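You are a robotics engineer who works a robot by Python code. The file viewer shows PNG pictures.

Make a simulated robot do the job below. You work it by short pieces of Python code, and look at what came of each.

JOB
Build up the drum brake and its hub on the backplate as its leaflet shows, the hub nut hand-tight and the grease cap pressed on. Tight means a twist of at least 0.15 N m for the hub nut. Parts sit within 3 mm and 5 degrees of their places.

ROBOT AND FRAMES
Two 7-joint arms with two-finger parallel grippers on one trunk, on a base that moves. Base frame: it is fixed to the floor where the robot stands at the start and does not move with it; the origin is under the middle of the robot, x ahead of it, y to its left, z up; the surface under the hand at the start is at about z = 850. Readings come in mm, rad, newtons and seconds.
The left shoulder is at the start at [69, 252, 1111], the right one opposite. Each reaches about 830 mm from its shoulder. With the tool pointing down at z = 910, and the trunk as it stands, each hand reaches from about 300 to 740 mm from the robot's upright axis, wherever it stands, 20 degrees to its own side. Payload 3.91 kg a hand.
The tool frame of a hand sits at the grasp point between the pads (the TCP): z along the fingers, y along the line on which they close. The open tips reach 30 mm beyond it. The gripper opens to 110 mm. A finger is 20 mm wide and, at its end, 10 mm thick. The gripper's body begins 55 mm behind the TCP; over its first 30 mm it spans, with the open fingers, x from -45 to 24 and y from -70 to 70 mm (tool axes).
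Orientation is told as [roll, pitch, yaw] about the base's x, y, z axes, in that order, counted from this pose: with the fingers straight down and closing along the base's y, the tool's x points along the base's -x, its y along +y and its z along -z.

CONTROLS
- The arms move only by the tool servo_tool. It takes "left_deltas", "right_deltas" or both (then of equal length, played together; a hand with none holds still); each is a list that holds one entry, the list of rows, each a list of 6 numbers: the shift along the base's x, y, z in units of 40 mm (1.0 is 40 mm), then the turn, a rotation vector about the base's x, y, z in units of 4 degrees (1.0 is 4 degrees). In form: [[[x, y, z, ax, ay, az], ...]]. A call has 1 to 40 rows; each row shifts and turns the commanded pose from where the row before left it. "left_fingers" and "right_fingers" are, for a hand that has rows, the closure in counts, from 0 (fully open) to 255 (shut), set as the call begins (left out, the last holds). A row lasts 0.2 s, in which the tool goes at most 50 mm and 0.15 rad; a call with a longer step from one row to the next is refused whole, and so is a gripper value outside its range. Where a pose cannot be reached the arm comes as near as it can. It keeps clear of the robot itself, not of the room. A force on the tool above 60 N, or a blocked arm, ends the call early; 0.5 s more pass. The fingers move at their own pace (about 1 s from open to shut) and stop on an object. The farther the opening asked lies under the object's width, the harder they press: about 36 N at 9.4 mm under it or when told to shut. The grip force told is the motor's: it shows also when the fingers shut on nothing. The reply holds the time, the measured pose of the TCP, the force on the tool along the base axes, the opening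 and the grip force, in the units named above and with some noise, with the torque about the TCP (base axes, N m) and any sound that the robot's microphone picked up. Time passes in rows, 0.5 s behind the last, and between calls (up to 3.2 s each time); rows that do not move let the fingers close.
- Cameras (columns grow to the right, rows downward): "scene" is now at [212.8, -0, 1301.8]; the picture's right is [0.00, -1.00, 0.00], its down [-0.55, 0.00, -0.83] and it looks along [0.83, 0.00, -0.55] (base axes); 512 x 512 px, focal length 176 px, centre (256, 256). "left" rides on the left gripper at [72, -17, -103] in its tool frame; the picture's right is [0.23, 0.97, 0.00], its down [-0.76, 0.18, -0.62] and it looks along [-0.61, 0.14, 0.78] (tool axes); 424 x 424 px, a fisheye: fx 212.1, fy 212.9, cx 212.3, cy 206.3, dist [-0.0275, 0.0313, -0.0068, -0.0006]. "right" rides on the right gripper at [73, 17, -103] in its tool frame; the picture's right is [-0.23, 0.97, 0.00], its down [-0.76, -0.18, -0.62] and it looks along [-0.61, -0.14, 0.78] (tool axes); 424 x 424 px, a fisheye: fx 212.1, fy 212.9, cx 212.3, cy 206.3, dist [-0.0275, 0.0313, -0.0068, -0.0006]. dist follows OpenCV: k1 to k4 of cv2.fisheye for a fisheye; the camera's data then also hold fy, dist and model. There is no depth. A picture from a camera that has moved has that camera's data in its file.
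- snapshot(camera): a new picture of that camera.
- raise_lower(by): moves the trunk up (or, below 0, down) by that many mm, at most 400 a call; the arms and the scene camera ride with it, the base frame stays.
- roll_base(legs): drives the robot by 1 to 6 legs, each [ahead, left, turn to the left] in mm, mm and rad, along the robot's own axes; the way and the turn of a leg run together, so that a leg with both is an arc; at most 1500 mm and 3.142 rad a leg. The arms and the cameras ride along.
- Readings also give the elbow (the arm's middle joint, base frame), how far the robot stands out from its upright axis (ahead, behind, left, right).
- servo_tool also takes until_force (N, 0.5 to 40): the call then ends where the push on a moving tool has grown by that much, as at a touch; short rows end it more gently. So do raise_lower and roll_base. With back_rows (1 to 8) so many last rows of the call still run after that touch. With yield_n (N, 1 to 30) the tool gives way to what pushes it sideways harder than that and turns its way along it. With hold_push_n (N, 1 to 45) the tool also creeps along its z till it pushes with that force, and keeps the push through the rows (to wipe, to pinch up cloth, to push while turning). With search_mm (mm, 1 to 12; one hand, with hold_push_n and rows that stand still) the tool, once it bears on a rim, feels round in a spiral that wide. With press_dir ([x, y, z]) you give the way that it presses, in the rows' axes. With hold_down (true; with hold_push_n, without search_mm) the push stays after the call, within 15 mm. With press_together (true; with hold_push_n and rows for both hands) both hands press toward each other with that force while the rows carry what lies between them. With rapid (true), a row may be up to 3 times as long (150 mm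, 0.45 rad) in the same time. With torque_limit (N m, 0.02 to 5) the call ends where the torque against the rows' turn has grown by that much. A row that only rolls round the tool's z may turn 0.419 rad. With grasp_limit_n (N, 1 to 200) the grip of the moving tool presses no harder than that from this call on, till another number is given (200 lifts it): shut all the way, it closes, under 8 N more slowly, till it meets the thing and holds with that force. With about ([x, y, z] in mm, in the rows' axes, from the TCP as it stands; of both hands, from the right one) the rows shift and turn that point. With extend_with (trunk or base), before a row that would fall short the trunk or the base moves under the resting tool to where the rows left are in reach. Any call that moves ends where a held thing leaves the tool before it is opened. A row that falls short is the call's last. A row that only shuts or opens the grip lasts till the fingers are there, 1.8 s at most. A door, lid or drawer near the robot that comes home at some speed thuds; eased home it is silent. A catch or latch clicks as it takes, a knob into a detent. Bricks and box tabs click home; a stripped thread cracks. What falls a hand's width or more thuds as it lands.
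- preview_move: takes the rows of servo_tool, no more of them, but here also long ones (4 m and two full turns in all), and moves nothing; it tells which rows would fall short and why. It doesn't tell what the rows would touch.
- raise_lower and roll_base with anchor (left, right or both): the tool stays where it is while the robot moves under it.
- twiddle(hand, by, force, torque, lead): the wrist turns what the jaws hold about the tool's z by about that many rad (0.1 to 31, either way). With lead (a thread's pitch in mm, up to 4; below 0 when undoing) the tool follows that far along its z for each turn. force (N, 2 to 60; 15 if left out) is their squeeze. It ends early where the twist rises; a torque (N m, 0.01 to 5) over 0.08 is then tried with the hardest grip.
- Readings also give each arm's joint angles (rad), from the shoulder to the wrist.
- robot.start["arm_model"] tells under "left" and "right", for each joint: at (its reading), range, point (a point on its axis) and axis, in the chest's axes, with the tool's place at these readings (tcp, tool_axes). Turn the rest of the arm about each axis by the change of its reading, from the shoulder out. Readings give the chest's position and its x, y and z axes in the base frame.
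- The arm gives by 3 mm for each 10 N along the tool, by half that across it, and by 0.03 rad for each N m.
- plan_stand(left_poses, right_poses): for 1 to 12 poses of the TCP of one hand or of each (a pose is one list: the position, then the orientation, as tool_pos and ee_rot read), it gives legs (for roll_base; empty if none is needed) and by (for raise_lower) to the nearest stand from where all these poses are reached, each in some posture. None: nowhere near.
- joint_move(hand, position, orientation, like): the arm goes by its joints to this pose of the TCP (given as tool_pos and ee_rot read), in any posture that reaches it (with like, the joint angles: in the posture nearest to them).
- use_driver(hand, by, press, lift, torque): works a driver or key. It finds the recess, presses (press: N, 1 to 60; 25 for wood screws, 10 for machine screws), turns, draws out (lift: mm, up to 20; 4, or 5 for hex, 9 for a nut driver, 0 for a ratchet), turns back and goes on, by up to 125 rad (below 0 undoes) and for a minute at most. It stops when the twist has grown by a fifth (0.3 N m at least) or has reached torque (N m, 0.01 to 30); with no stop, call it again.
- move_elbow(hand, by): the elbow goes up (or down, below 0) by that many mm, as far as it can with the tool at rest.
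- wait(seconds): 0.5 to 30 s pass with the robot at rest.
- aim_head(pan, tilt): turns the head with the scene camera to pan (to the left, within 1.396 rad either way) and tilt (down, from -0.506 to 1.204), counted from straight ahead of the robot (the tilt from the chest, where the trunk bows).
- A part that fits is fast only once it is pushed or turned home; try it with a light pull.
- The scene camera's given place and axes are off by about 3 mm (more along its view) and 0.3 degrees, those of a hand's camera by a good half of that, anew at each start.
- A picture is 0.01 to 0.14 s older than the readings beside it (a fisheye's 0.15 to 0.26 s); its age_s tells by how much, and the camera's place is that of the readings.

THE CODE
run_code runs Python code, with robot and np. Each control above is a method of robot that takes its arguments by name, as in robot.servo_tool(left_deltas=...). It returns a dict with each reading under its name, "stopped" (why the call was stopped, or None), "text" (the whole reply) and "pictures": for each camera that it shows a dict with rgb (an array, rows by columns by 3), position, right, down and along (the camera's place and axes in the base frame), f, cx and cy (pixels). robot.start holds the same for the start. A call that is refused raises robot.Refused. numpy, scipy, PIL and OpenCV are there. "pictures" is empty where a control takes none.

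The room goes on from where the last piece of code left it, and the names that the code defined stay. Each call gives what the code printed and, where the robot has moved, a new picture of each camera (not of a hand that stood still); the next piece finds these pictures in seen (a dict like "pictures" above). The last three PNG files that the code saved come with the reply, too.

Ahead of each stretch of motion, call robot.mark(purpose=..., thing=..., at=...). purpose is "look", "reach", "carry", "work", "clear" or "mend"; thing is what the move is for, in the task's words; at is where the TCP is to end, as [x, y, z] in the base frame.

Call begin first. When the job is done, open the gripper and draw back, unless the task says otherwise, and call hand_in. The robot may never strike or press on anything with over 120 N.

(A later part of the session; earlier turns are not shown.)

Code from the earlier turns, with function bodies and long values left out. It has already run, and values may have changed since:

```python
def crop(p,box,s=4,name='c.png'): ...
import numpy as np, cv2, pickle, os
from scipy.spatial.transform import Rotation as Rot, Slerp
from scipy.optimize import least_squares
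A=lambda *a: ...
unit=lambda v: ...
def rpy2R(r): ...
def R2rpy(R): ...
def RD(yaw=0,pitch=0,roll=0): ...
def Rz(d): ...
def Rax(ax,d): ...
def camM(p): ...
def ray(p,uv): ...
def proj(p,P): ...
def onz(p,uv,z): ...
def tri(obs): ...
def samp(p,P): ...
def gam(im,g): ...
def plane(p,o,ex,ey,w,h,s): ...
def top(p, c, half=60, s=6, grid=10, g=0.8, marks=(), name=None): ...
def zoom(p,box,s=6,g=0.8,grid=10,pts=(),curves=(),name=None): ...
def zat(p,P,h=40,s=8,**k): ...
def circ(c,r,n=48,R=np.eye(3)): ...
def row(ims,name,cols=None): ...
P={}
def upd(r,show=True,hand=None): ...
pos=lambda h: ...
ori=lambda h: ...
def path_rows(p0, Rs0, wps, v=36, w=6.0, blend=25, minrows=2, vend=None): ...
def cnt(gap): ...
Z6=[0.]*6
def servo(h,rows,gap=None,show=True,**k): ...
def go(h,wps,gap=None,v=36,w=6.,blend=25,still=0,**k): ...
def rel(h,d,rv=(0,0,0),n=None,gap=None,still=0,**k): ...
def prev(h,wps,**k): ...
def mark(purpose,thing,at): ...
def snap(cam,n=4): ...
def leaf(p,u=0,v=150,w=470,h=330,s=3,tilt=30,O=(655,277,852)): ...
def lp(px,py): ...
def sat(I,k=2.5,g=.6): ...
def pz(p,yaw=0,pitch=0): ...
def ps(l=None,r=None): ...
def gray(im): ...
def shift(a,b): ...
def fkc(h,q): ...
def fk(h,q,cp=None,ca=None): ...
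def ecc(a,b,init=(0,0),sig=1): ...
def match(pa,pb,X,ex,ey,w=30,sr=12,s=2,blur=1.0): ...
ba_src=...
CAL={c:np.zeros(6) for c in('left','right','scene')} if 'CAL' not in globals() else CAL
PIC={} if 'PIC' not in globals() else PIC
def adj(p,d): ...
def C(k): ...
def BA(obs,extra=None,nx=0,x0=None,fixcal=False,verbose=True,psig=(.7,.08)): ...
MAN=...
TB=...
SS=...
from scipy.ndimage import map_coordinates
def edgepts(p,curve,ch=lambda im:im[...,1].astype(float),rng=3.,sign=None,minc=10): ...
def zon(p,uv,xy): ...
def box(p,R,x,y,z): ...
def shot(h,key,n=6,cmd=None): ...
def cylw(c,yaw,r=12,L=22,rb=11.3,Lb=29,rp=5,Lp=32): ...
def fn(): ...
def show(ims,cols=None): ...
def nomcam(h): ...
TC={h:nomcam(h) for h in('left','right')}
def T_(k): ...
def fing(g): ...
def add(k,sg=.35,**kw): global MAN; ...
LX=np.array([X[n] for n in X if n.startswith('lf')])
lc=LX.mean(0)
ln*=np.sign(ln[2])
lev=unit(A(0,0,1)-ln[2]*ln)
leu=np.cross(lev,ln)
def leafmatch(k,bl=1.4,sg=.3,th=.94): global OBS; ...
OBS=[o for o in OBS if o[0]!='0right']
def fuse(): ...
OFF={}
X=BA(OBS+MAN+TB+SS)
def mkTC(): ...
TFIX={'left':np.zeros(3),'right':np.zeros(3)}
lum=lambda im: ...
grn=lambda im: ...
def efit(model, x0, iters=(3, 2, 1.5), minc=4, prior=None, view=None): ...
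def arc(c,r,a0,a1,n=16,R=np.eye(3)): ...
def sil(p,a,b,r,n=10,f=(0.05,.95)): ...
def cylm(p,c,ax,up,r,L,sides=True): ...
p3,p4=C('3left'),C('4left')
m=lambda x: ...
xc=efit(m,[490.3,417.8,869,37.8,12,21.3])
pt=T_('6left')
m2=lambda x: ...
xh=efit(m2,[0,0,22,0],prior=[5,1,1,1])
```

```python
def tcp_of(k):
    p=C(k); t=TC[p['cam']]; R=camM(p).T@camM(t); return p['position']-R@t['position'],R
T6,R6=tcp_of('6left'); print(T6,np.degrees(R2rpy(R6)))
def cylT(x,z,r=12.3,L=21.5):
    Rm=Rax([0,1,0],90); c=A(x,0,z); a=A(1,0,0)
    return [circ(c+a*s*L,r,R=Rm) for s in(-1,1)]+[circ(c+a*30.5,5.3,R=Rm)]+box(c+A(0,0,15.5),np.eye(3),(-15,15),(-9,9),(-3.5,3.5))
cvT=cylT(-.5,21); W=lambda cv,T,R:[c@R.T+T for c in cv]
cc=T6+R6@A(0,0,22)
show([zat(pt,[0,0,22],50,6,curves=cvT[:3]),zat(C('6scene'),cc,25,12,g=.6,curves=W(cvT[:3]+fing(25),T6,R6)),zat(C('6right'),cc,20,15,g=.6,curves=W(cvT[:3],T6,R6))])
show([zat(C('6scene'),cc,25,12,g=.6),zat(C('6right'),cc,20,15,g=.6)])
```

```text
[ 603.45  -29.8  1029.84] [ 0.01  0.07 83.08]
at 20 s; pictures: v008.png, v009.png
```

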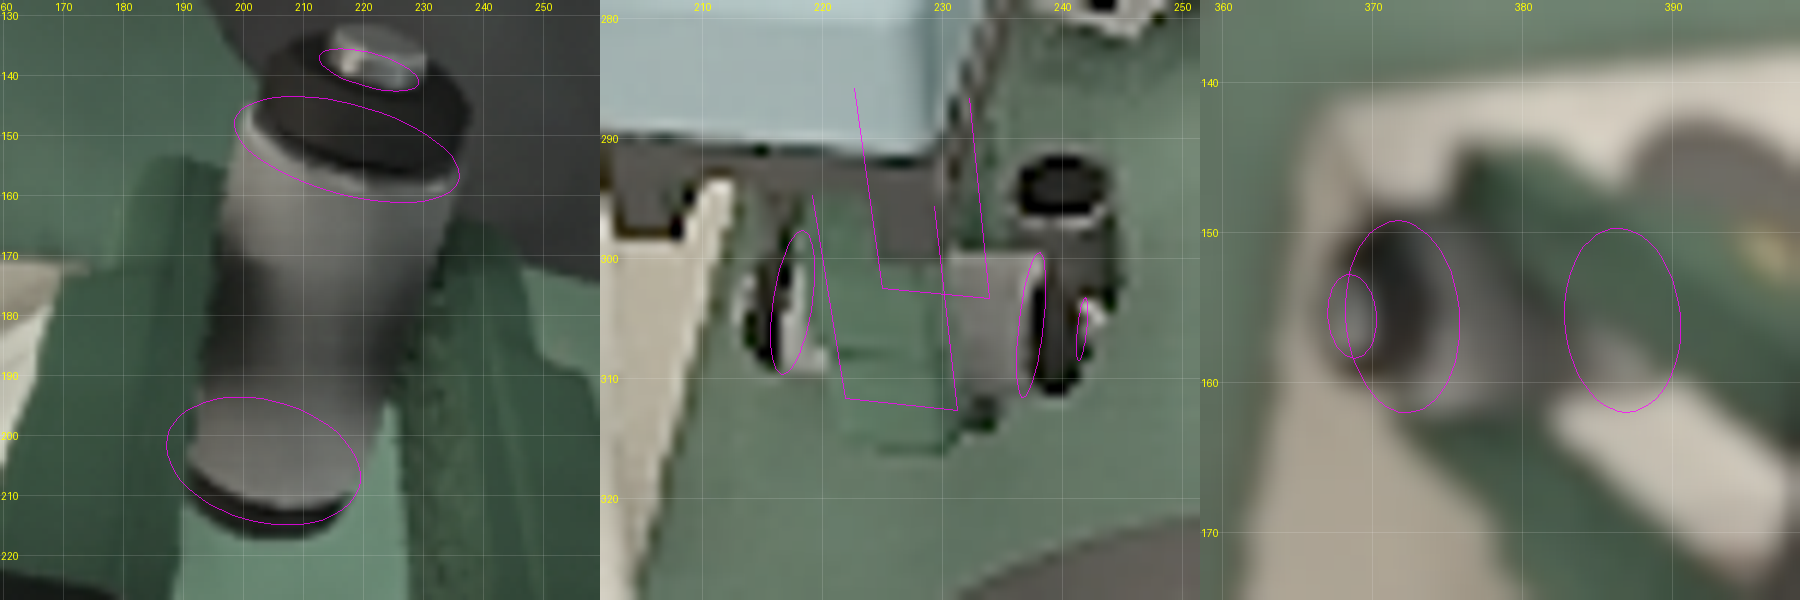

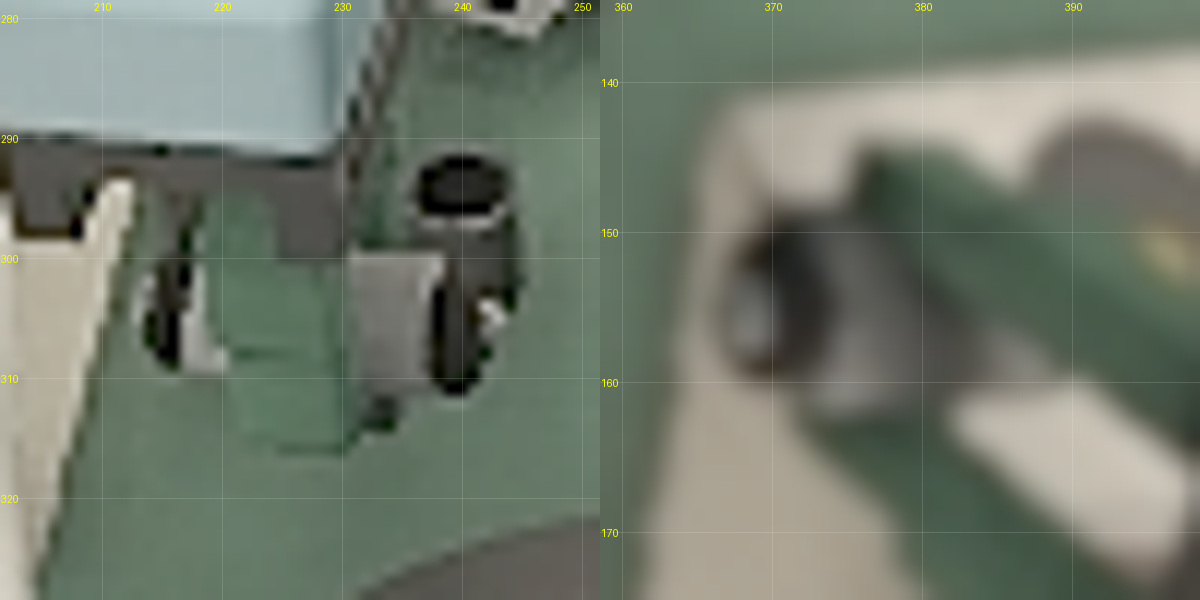

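```python
TFIX['left']=A(0,-.5,0); mkTC(); pt=T_('6left'); T6,R6=tcp_of('6left')
Xp,e=tri([(C('6left'),(222.6,135.0)),(C('6right'),(368.6,155.4)),(C('6scene'),(242.3,305.3))]); print(R6.T@(Xp-T6),e)
for z in(20,21,22,23):
    m2=lambda x:cylm(pt,A(x[0],0,z),A(1,0,0),A(0,0,-1),12,x[1],False)
    print(z,end=' '); xh=efit(m2,[1.3-(z-21)*.5,21.5])
for uv in[(223,135),(222.6,135)]: 
    d=ray(pt,uv); print([pt['position']+d*(z-pt['position'][2])/d[2] for z in(20,22)])
```

```text
[32.2 -0.  19.2] [2.03, 0.44, 0.47]
20 fit [ 2.53 20.96] rms 0.36 n [14, 14]
21 fit [ 1.89 21.14] rms 0.30 n [14, 14]
22 fit [ 1.24 21.33] rms 0.27 n [14, 14]
23 fit [ 0.58 21.52] rms 0.26 n [14, 14]
[array([33.24, -0.11, 20.  ]), array([32.58,  0.15, 22.  ])]
[array([33.18, -0.35, 20.  ]), array([32.52, -0.09, 22.  ])]
at 20 s; pictures: none, as the robot has not moved
```

```python
def vis(p,cv,ch=grn,lo=None):
    return cv
gm=lambda im:(im[...,1].astype(float)-im[...,0])
def rimparts(p,c,r,step=20):
    out=[]
    for a in range(0,360,step):
        cv=arc(c,r,a,a+step,6); uv=proj(p,cv); uo=proj(p,arc(c,r+7,a,a+step,6)); ui=proj(p,arc(c,r-7,a,a+step,6))
        al=np.r_[uo,ui]
        if al.min()<3 or al.max()>p['rgb'].shape[0]-4: continue
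        co=p['rgb'][uo[:,1].round().astype(int),uo[:,0].round().astype(int)].astype(float); ci=p['rgb'][ui[:,1].round().astype(int),ui[:,0].round().astype(int)].astype(float)
        far=(cv.mean(0)[:2]-A(c)[:2])@(p['position'][:2]-cv.mean(0)[:2])<0
        if (co[:,1]-co[:,0]>10).all() and (abs(ci[:,1]-ci[:,0])<7).all() and (ci.sum(1)>30).all() and (co[:,1]>ci[:,1]+10).all() and far: out.append(a)
    return out
gch=lambda im:im[...,1].astype(float)
ks=['6left','6scene','6right','0scene','0left','0right']; pcs={k:C(k) for k in ks}
parts={k:rimparts(pcs[k],(527.6,-91.5,897),112) for k in ks}; print(parts)
m=lambda x:[(pcs[k],arc(x[:3],x[3],a,a+20,8),gch,0) for k in ks for a in parts[k]]
xr=efit(m,[527.6,-91.5,897,112],minc=2)
TP={}
def gov(h,key,wps,gap=None,v=36,w=6.,blend=25,still=0,**k):
    T,R=tcp_of(key); return servo(h,path_rows(T,R,wps,v,w,blend)+[Z6]*still,gap,**k)
mark('carry','wheel cylinder',[597.1,-98.8,955])
gov('left','6left',[([600,-92,985],None),([597.1,-98.8,955],RD(83))],v=22)
def shot(h,key,n=6):
    p=snap(h,n); P[key]=p
    if h=='scene': p['cx']=p['cy']=255.5
    else:
        off,Rm=OFF[h]; p['raw']=(p['position'].copy(),camM(p)); p['position']=(p['raw'][0]+p['tcp']+p['R']@off)/2
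        p['right'],p['down'],p['along']=Rot.from_matrix([p['raw'][1],Rm@p['R'].T]).mean().as_matrix()
    return C(key)
p=shot('left','7left'); shot('scene','7scene')
```

```text
{'6left': [0, 20, 100, 120, 180, 200, 220, 320, 340], '6scene': [0, 20, 40, 60, 80, 100, 220, 240, 260, 280, 300, 320], '6right': [20, 40, 60, 80, 120, 140, 320], '0scene': [20, 40, 60, 80, 240, 260, 280, 300], '0left': [20, 40, 60, 220, 240, 260, 280], '0right': [80, 300, 320]}
fit [527.77 -91.35 899.81 113.47] rms 0.18 n [8, 8, 8, 8, 8, 8, 8, 8, 8, 8, 8, 8, 8, 8, 8, 8, 8, 8, 8, 8, 8, 8, 8, 7, 8, 8, 8, 8, 8, 8, 8, 8, 8, 8, 8, 8, 8, 8, 8, 8, 8, 8, 8, 8, 8, 8]
left pos [597.6 -99.6 954.3] rpy [ 0.06  0.   83.14] F [ 0.4  0.1 -1. ] T [ 0.02  0.02 -0.03] gap 23.0 gf 35.9
   t=21.8 stopped: None ["left joints allow a turn about the tool's z of: [2.793, -3.142]"]
at 22 s; pictures: scene, left
```

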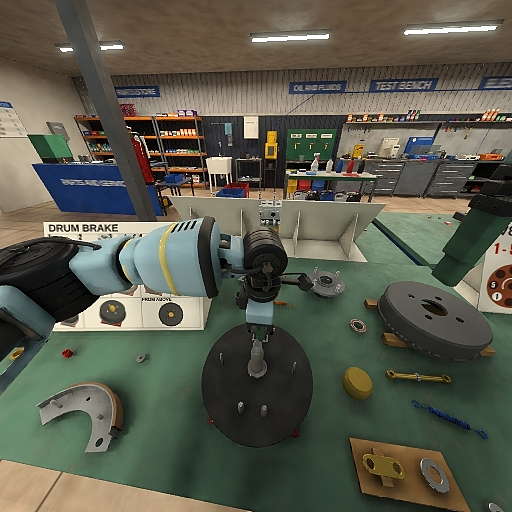

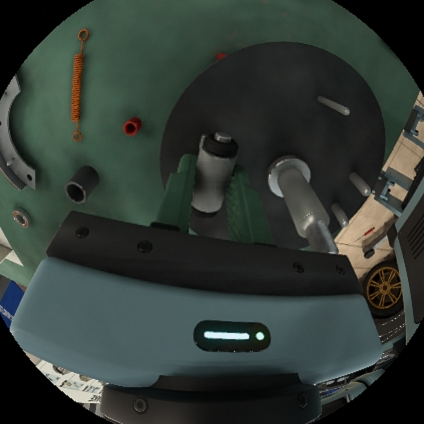

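```python
RIM=xr.copy()
def loc(key,parts=None,extra=None):
    PIC[key]=np.zeros(6); p0=C(key); parts=rimparts(p0,RIM[:3],RIM[3]) if parts is None else parts
    base=adj(P[key],CAL[P[key]['cam']])
    def m(x):
        q=adj(base,x); return [(q,arc(RIM[:3],RIM[3],a,a+20,8),gch,0) for a in parts]+(extra(q) if extra else [])
    PIC[key]=efit(m,np.zeros(6),minc=2,prior=[.5,.5,.5,.04,.04,.04])
    if P[key]['cam']!='scene':
        T,R=tcp_of(key); print(key,'tcp',T,'rpy',np.degrees(R2rpy(R)),'reading',P[key]['tcp'],parts); return T,R
T7,R7=loc('7left')
Bc=A(527.7,-91.4,899.8); BY=-7.0
B=lambda x,y,z=None:np.r_[(Rz(BY)@A(x,y,0)+Bc)[:2],Bc[2] if z is None else z]
sock=np.array([X[n] for n in('sFL','sFR','sNR','sNL','sFL')]); sock[:,2]=905.3
print('cyl centre',T7+R7@A(1,0,21),'socket',sock[:4].mean(0))
show(zoom(C('7left'),(150,30,390,250),5,g=.6,pts=[X['hdR'],X['ancR'],X['ancL']],curves=[sock,circ(RIM[:3],RIM[3],90)]))
```

```text
fit [-0.55  1.46 -1.72 -0.    0.01  0.01] rms 0.27 n [8, 8, 8, 8, 8, 8]
7left tcp [597.76 -98.5  956.64] rpy [ 0.   -0.01 83.1 ] reading [597.6 -99.6 954.3] [220, 240, 260, 280, 320, 340]
cyl centre [597.64 -99.49 935.63] socket [596.96 -99.81 905.3 ]
at 22 s; pictures: v010.png
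```

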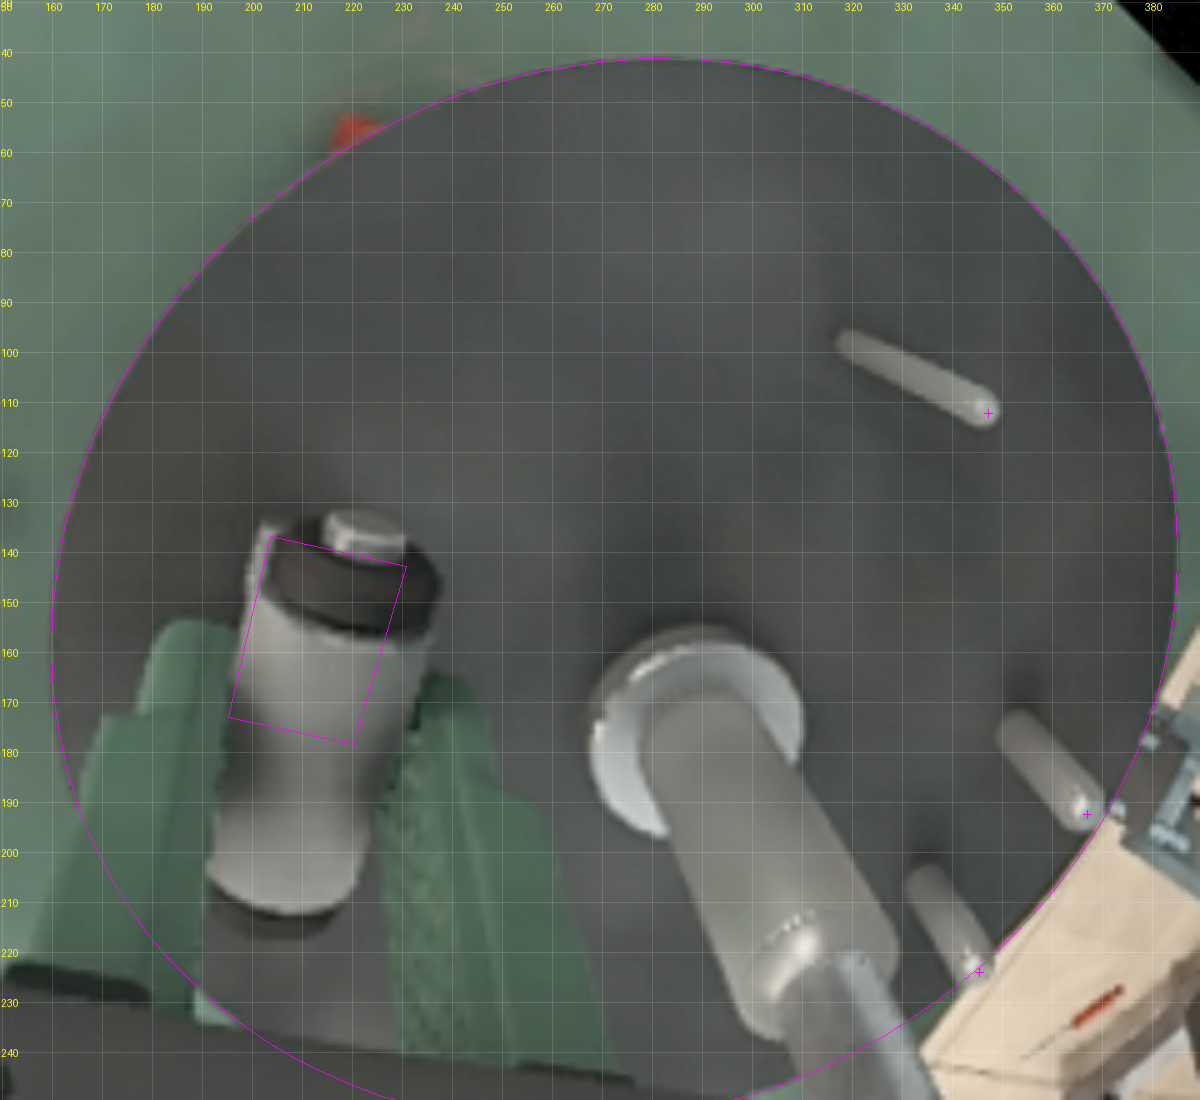

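```python
mark('carry','wheel cylinder',[597.1,-98.8,938])
def down(h,dz,dxy=(0,0),f=5,step=2.5,**k):
    n=max(2,int(np.ceil(dz/step))); rows=[[0,0,-dz/40/n,0,0,0] for _ in range(n)]
    rows[0][0]=float(dxy[0])/40; rows[0][1]=float(dxy[1])/40
    return servo(h,rows,until_force=f,**k)
down('left',22,(-.6,-.3))
p=shot('left','8left'); T8,R8=loc('8left')
show(zoom(C('8left'),(150,30,400,250),4,g=.6,pts=[X['hdR'],X['ancR'],X['ancL']],curves=[sock,circ(RIM[:3],RIM[3],90)]))
```

```text
left pos [597.6 -98.9 940.2] rpy [ 0.06  0.   83.14] F [-0.1 -0.1 -0.9] T [0.01 0.01 0.  ] gap 23.0 gf 36.2
   t=24.0 stopped: stopped in row 9 (left hand): the force on the tool changed by as much as was asked; the commanded pose now lies on the row's line, as far along as the tool got ["left joints allow a turn about the tool's z of: [2.793, -3.142]", "stopped in row 9 (left hand): the force on the tool changed by as much as was asked; the commanded pose now lies on the row's line, as far along as the tool got"]
fit [-0.24  0.91 -0.78  0.    0.01  0.01] rms 0.22 n [8, 8, 8, 8, 8, 8]
8left tcp [597.33 -98.81 941.87] rpy [ 0.03 -0.05 83.07] reading [597.6 -98.9 940.2] [220, 240, 260, 280, 320, 340]
at 24 s; pictures: scene, left, v011.png
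```

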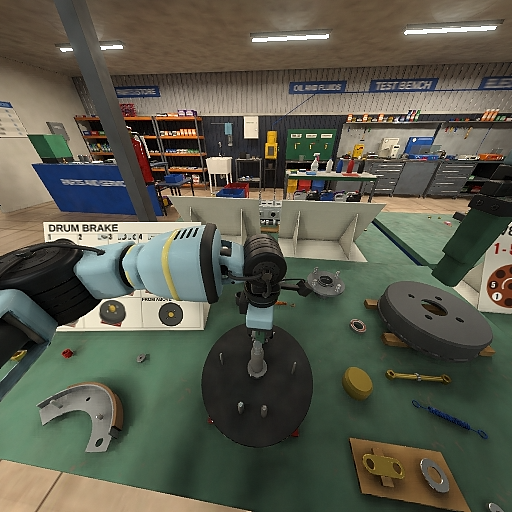

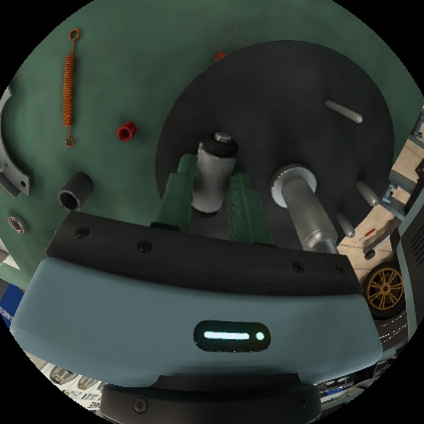

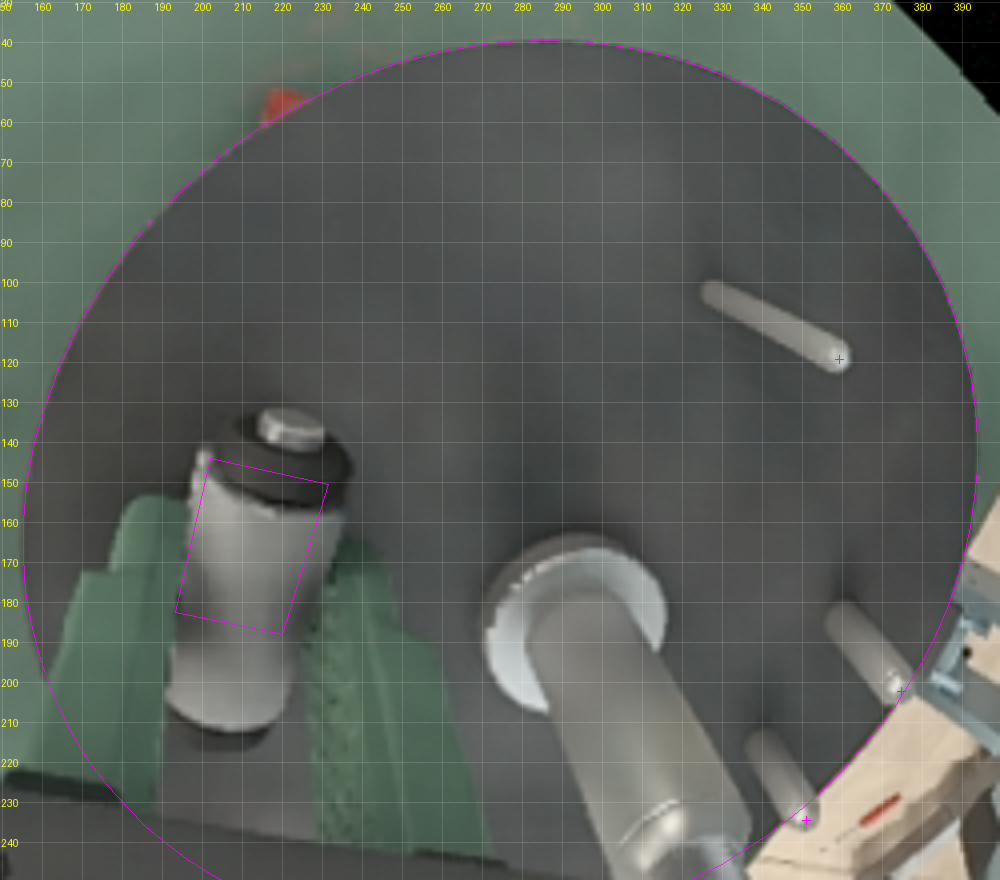

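```python
mark('work','wheel cylinder',[597.1,-98.8,939])
servo('left',[Z6]*5,hold_push_n=15,search_mm=2.5)
p=shot('left','9left'); T9,R9=loc('9left')
```

```text
left pos [ 598.8 -101.3  940.5] rpy [ 0.8  -0.46 82.79] F [-2.7  0.7 -0.6] T [0.04 0.09 0.06] gap 23.0 gf 35.9
   t=29.9 stopped: stopped in row 5 (left hand): it sank and bears again, or is held from two sides; the commanded pose is now the measured one ["left joints allow a turn about the tool's z of: [2.618, -3.142]", 'the left tool went since the first touch: [1.9, -0.6, 0.2]', 'stopped in row 5 (left hand): it sank and bears again, or is held from two sides; the commanded pose is now the measured one']
fit [-0.2   1.35  0.53 -0.01  0.01  0.01] rms 0.25 n [8, 8, 8, 8, 8, 8]
9left tcp [598.4  -99.2  941.37] rpy [ 0.78 -0.45 82.79] reading [ 598.8 -101.3  940.5] [220, 240, 260, 280, 320, 340]
at 30 s; pictures: scene
```

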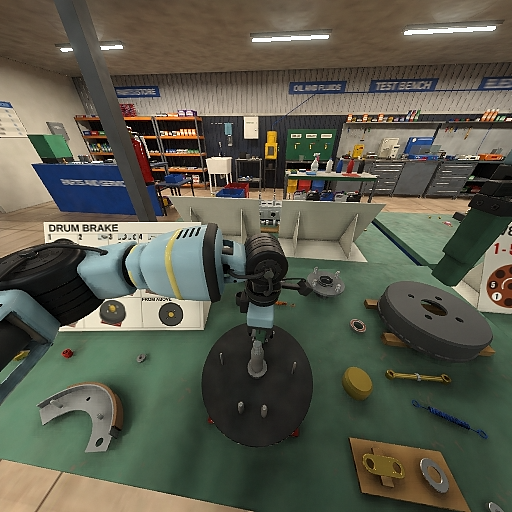

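```python
show([zoom(C('6scene'),(30,372,135,462),9,g=.8),zoom(C('0left'),(220,125,300,190),11,g=1)])
show([zoom(C('0scene'),(120,315,195,370),11,g=.8),zoom(C('4left'),(25,0,150,75),8,g=.8)])
```

```text
at 30 s; pictures: v012.png, v013.png
```

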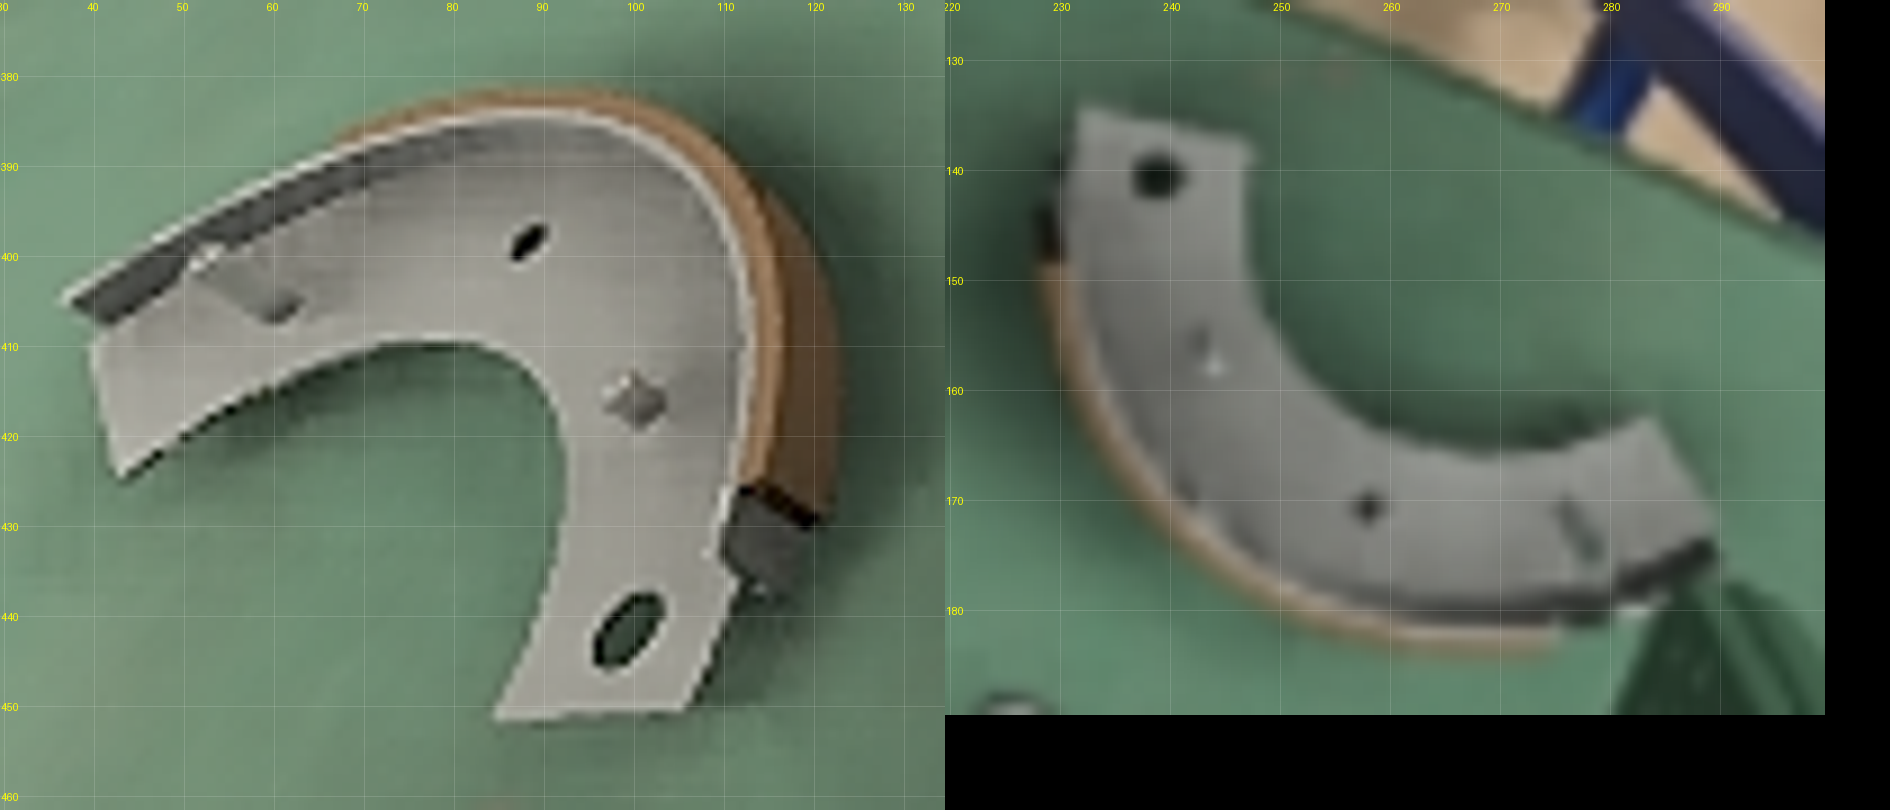

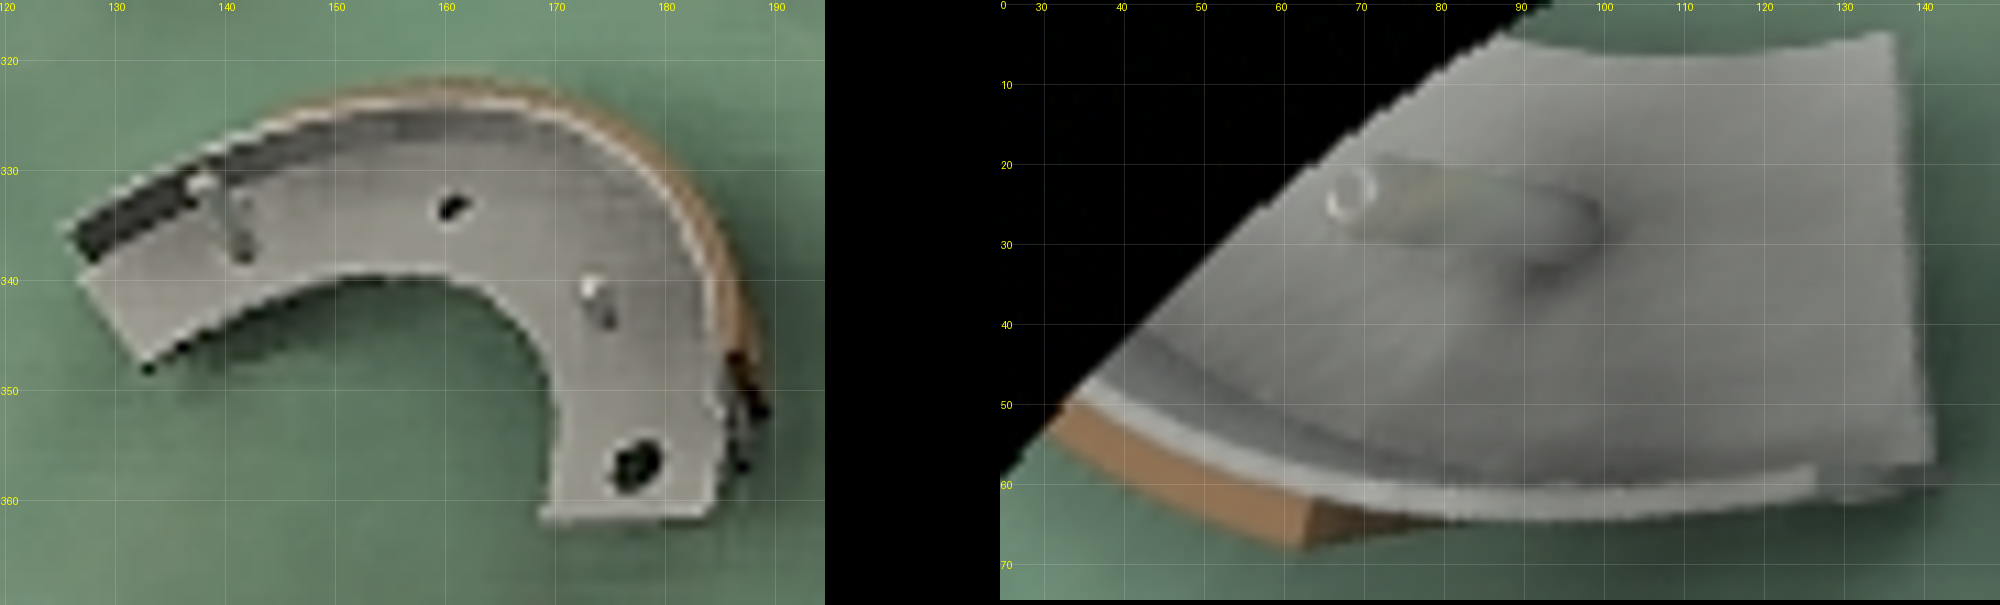

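```python
TB=[o for o in TB if o[1] not in('shoeh','shoeh2')]
add('6scene',shoeh=(88.3,398.4),shoeh2=(99.3,441.5),s1ti=(42.5,425),s1to=(39.3,409.3),s1ai=(84.2,451.6),s1ao=(105.6,450.4),s1p1=(52.2,400),s1p2=(98.8,414.5),s1lin=(66.5,386.5),s1rim=(36,404.8))
add('0left',shoeh=(258,170.6),shoeh2=(238.8,140.6),s1ti=(283.8,162),s1ai=(247.5,137.3),s1ao=(231.7,133.8),s1p2=(244,157.7))
add('0scene',shoeh=(160.7,333.4),shoeh2=(177.4,356.8),s1ti=(132.5,347.8),s1to=(126.3,339.5),s1ai=(168.7,361.7),s1ao=(184,361.5),s1p1=(138,331),s1p2=(173.2,340.7))
add('3left',s1ti=(157.2,16.3),s1to=(160.8,56.3),s1p1=(110.8,30.2),s1lin=(100.8,62.4),s1rim=(152,59))
add('4left',s1ti=(136,3.3),s1to=(141.3,57.3),s1p1=(68.3,23.8),s1lin=(62.6,68.3),s1rim=(126.5,61.8))
X=BA(OBS+MAN+TB+SS)
for n in X:
    if not n.startswith('lf'): print(n,X[n])
mkTC(); print(TC['left']['position'])
show([top(C('6scene'),[465,245,866],half=105,s=4.5,grid=20),top(C('0left'),[465,245,866],half=105,s=4.5,grid=20)])
```

```text
left [ 0.52  0.85 -0.79 -0.04 -0.02 -0.12] +- [0.74 0.95 0.68 0.11 0.08 0.08]
right [ 0.85 -0.62 -3.04  0.11  0.12  0.13] +- [1.36 1.27 1.34 0.15 0.14 0.14]
scene [ 2.73  2.97 -0.46 -0.21  0.17 -0.02] +- [1.12 1.3  1.06 0.14 0.1  0.09]
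0left [-0.11  0.54  0.3  -0.05 -0.01 -0.04] n 15 med 0.16 max 0.36
0right [ 0.14  0.12 -0.33  0.    0.01  0.04] n 8 med 0.26 max 0.44
0scene [-0.07  0.06  0.1   0.   -0.04 -0.03] n 17 med 0.14 max 0.34
1left [-0.28 -0.39 -0.5   0.02 -0.01 -0.02] n 60 med 0.02 max 0.16
1scene [ 0.17  0.02 -0.21  0.   -0.   -0.01] n 48 med 0.05 max 0.40
2left [0.5  0.27 0.1  0.   0.01 0.03] n 44 med 0.03 max 0.12
2scene [ 0.23  0.06 -0.06 -0.    0.02 -0.  ] n 9 med 0.10 max 0.38
3left [ 0.59 -0.5   0.33  0.01  0.03  0.03] n 11 med 0.15 max 0.53
3scene [ 0.    0.01  0.02 -0.    0.    0.01] n 50 med 0.06 max 0.17
4left [-0.52  0.76 -0.27 -0.02 -0.02 -0.03] n 6 med 0.20 max 0.37
6left [-0.1  -0.55 -0.08  0.04 -0.   -0.01] n 9 med 0.14 max 0.28
6right [-0.01 -0.21 -0.13  0.02  0.01 -0.01] n 9 med 0.23 max 0.33
6scene [-0.18  0.    0.14 -0.01  0.03  0.03] n 55 med 0.10 max 0.58
ancL [458.95 -62.93 929.8 ]
ancR [ 454.34 -102.56  929.81]
anch [ 395.7  -294.79  869.17]
cupR [ 353.14 -433.66  860.36]
hdL [536.52 -18.2  941.16]
hdR [ 518.54 -164.54  941.83]
redL [453.81   2.89 851.97]
redR [ 432.18 -163.91  858.33]
s1ai [413.52 196.83 868.55]
s1ao [414.52 161.8  868.53]
s1lin [502.   296.69 881.12]
s1p1 [474.7  291.15 895.38]
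s1p2 [458.8  201.6  877.42]
s1rim [472.63 328.23 881.57]
s1ti [447.26 300.63 866.91]
s1to [468.79 328.84 866.13]
sFL [609.56 -84.65 904.67]
sFR [ 605.4  -117.76  905.62]
sNL [587.98 -81.86 905.42]
sNR [ 583.86 -115.14  903.92]
shoeh [486.52 248.06 866.58]
shoeh2 [425.45 181.07 867.45]
sp [526.82 -91.48 994.41]
wash [ 385.95 -365.71  867.87]
[  73.78  -16.36 -104.11]
at 30 s; pictures: v014.png
```

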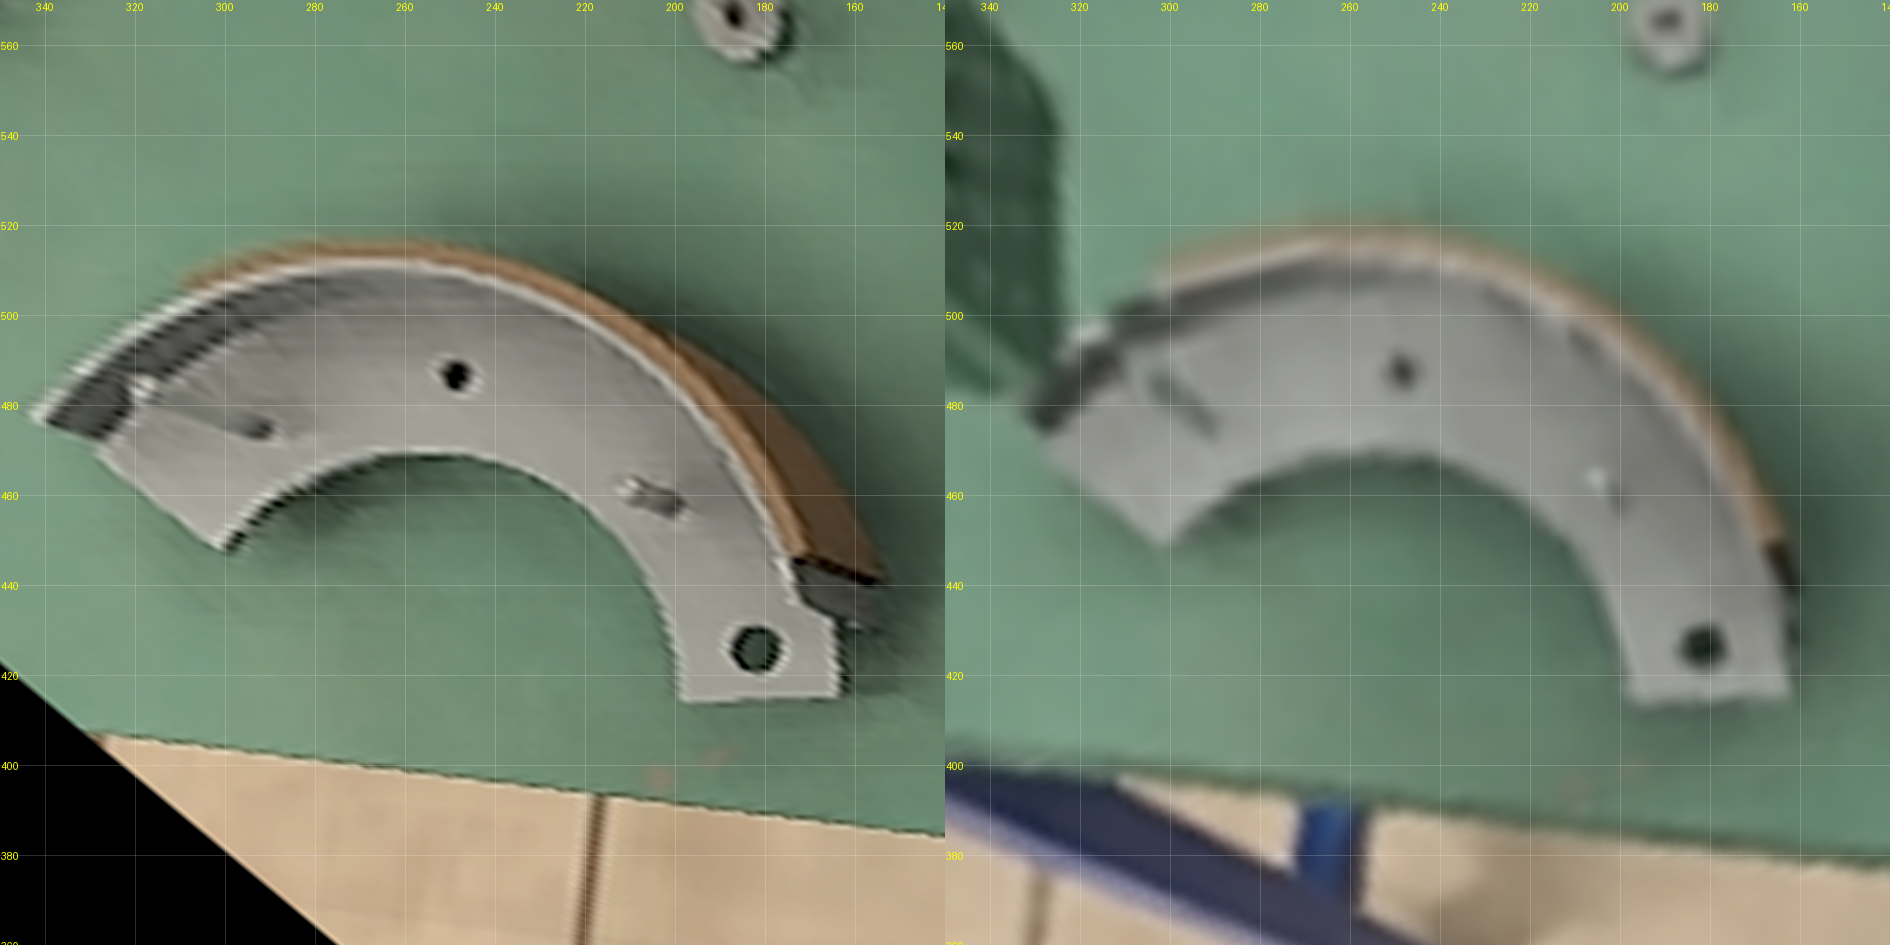

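```python
def refit_rim():
    global RIM
    ks=['6left','6scene','6right','0scene','0left','0right']; pcs={k:C(k) for k in ks}
    m=lambda x:[(pcs[k],arc(x[:3],x[3],a,a+20,8),gch,0) for k in ks for a in parts[k]]
    RIM=efit(m,RIM,minc=2)
refit_rim()
mark('clear','wheel cylinder',[585,-30,1005])
rel('left',[0,0,0],n=2,gap=44)
go('left',[(pos('left')+A(0,0,45),None),([585,-30,1005],RD(82))],v=30,blend=18)
p=shot('left','10left'); T,R=loc('10left'); shot('scene','10scene'); loc('10scene')
cw=lambda z:cylw(np.r_[sock[:4].mean(0)[:2],z],83,12,21.4,11,28,5.3,31.5)
show([zat(C('10left'),[597,-100,918],50,7,curves=cw(919)),zat(C('10scene'),[597,-100,918],25,14,curves=cw(919))])
```

```text
fit [527.22 -91.37 899.43 113.82] rms 0.20 n [8, 8, 8, 8, 8, 8, 8, 8, 8, 8, 8, 8, 8, 8, 8, 8, 8, 8, 8, 8, 8, 8, 8, 7, 8, 8, 8, 8, 8, 8, 8, 8, 8, 8, 8, 8, 8, 8, 8, 8, 8, 8, 8, 8, 8, 8]
left pos [ 599.4 -101.7  941.5] rpy [ 0.92 -0.57 82.79] F [-0.1 -0.3 -0.2] T [-0.03  0.03  0.02] gap 44.1 gf 0.1
   t=30.6 stopped: None ["left joints allow a turn about the tool's z of: [2.618, -3.142]"]
left pos [ 584.   -29.5 1004. ] rpy [ 0.06  0.17 82.05] F [-0.3  0.3  0. ] T [0.02 0.   0.  ] gap 44.1 gf 0.1
   t=32.3 stopped: None ["left joints allow a turn about the tool's z of: [2.618, -3.316]"]
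fit [ 0.53 -3.74 -0.82  0.    0.01  0.  ] rms 0.30 n [8, 8, 8, 8, 8, 8, 8, 8, 8, 8, 8]
10left tcp [ 583.77  -32.39 1003.14] rpy [ 0.01  0.16 82.02] reading [ 584.   -29.5 1004. ] [0, 20, 60, 100, 120, 140, 160, 180, 200, 220, 340]
fit [-0.18  0.11  0.11 -0.   -0.01  0.  ] rms 0.11 n [8, 8, 8, 8, 8, 8, 8, 8, 8]
at 32 s; pictures: scene, left, v015.png
```

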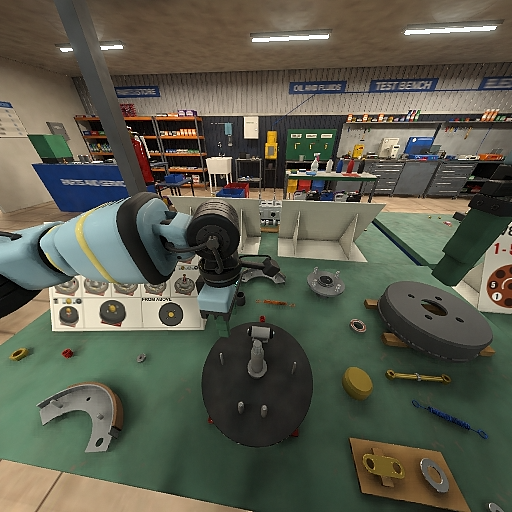

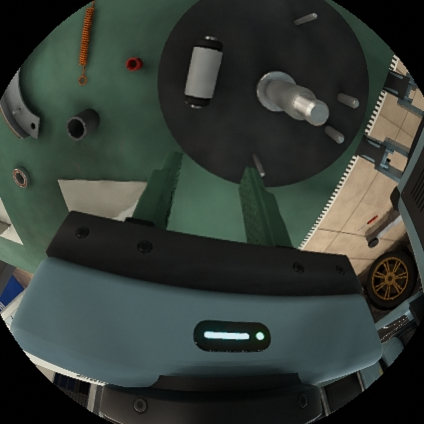

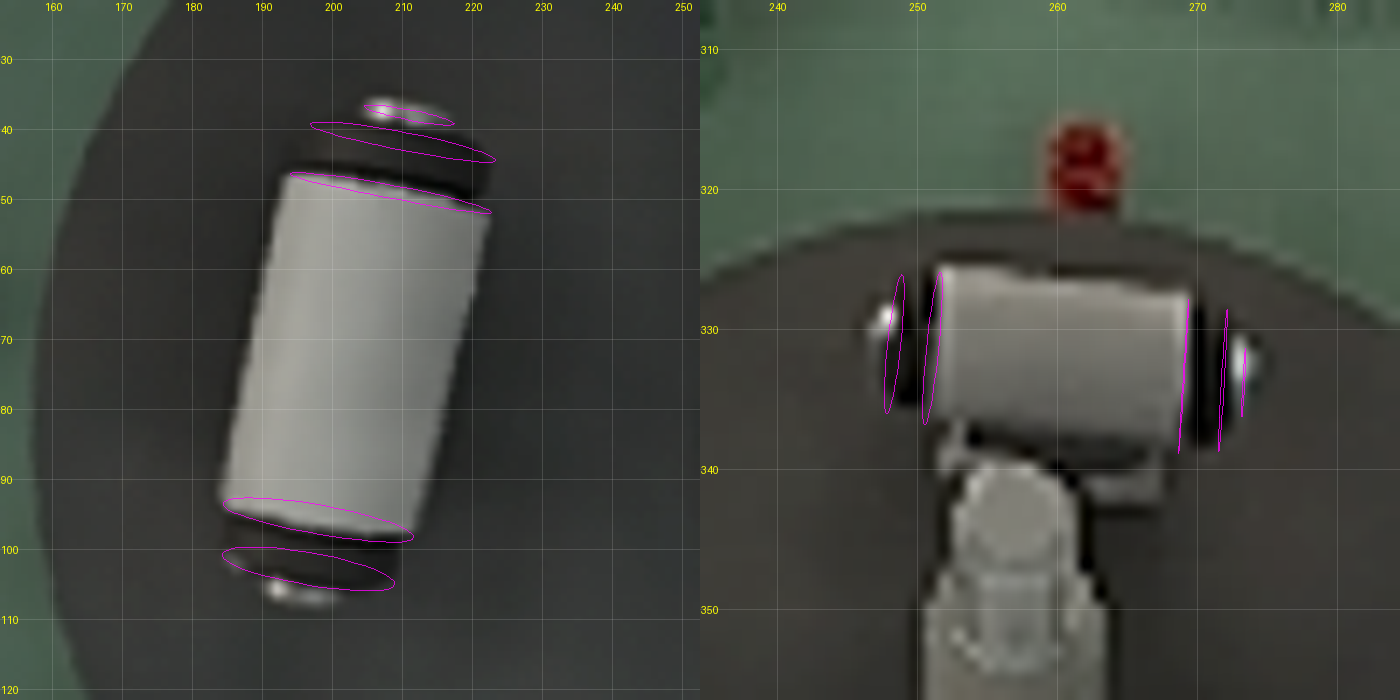

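```python
upd(robot.wait(seconds=0.5),True,'left')
p=shot('left','11left'); T,R=loc('11left'); print(P['11left']['age_s'],P['10left']['age_s'])
print(ecc(gray(P['10left']['rgb'])[10:140,160:370].copy(),gray(P['11left']['rgb'])[10:140,160:370].copy()))
show(zoom(C('11left'),(150,0,390,200),5,g=.6,pts=[X['hdR'],X['ancR'],X['ancL'],X['hdL'],X['sp']],curves=[circ(RIM[:3],RIM[3],90)]))
```

```text
left pos [ 584.   -30.  1003.9] rpy [ 0.17  0.06 81.99] F [-1.1 -0.7 -0.3] T [-0.03  0.01 -0.03] gap 44.1 gf 0.0
   t=32.8 stopped: None []
fit [ 0.03 -0.22  0.37 -0.01 -0.   -0.  ] rms 0.15 n [8, 8, 8, 8, 8, 8, 8, 8, 8, 8, 8]
11left tcp [ 583.51  -29.59 1003.99] rpy [ 0.11  0.04 82.06] reading [ 584.   -30.  1003.9] [0, 20, 40, 60, 100, 120, 140, 180, 200, 220, 340]
0.182 0.206
(0.9646773374423796, array([-0.08, -4.05], dtype=float32))
at 33 s; pictures: scene, v016.png
```

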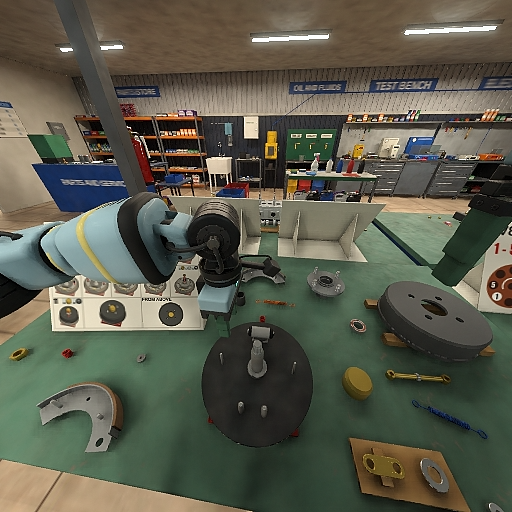

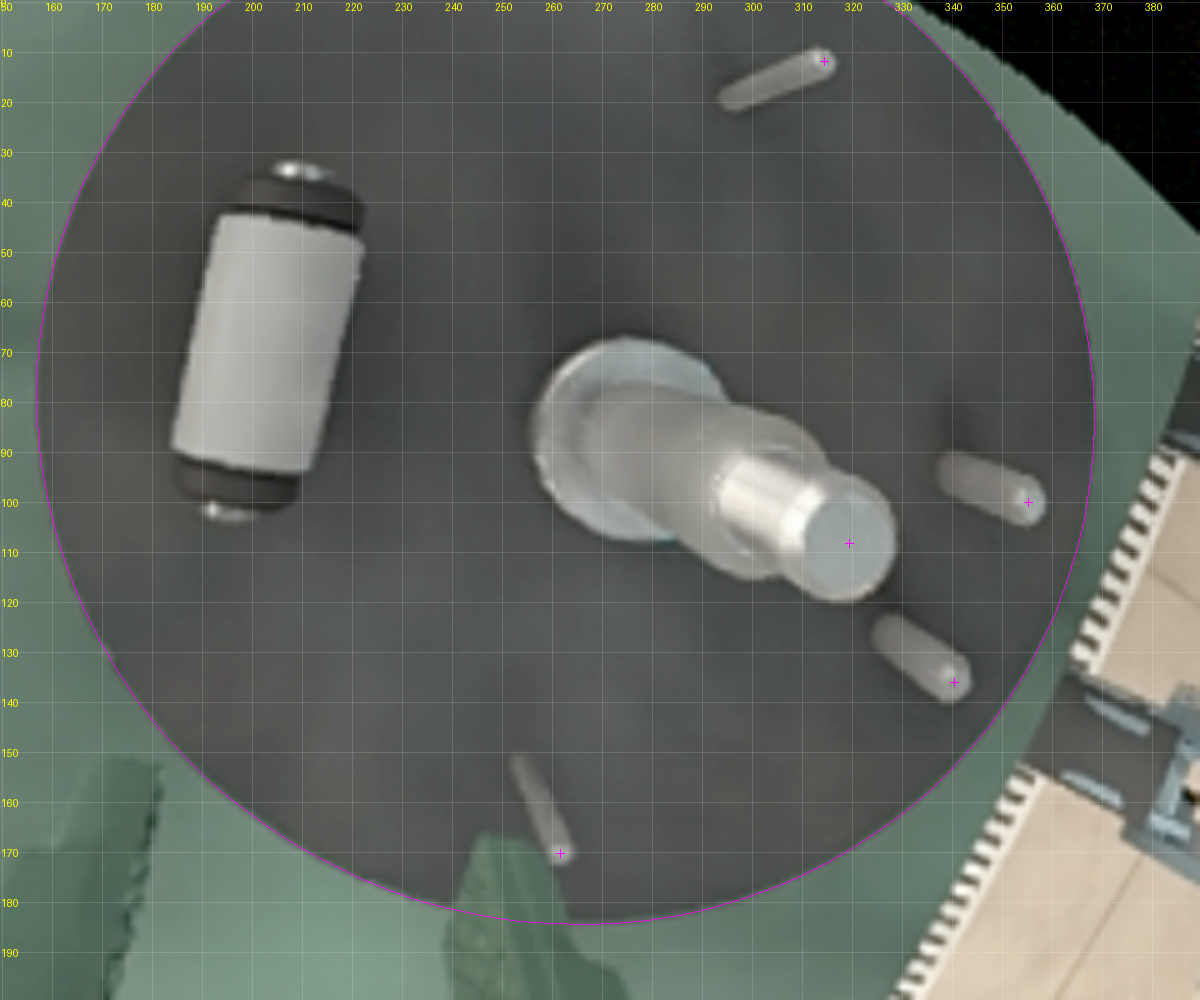

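```python
_shot=shot
def shot(h,key,n=6,w=True):
    if w: upd(robot.wait(seconds=0.5),False)
    return _shot(h,key,n)
shot('scene','11scene',w=False)
ba_src=ba_src.replace("sp=np.tile(np.r_[[psig[0]]*3,[psig[1]]*3],nk)","sp=np.concatenate([np.r_[[psig[0]]*3,[psig[1]]*3]*(2.5 if P[k].get('lag') else 1) for k in keys])"); exec(ba_src)
for k in('1left','2left','3left','4left','6left','6right'): P[k]['lag']=True
add('11left',hdR=(314,11.7),hdL=(261.3,170.2),ancR=(355.2,99.9),ancL=(340.2,136),sp=(319.3,108.1))
mark('reach','brake shoe',[488.1,237.2,940])
go('left',[([500,200,985],None),([488.1,237.2,940],RD(77.5))],gap=64)
p=shot('left','12left')
show(zoom(p,(100,0,320,240),5))
```

```text
left pos [488.2 237.2 939.8] rpy [-0.17  0.23 77.64] F [0.  0.8 0.7] T [-0.01 -0.02 -0.02] gap 64.1 gf 0.0
   t=35.5 stopped: None ["left joints allow a turn about the tool's z of: [2.094, -3.665]"]
at 36 s; pictures: scene, left, v017.png
```

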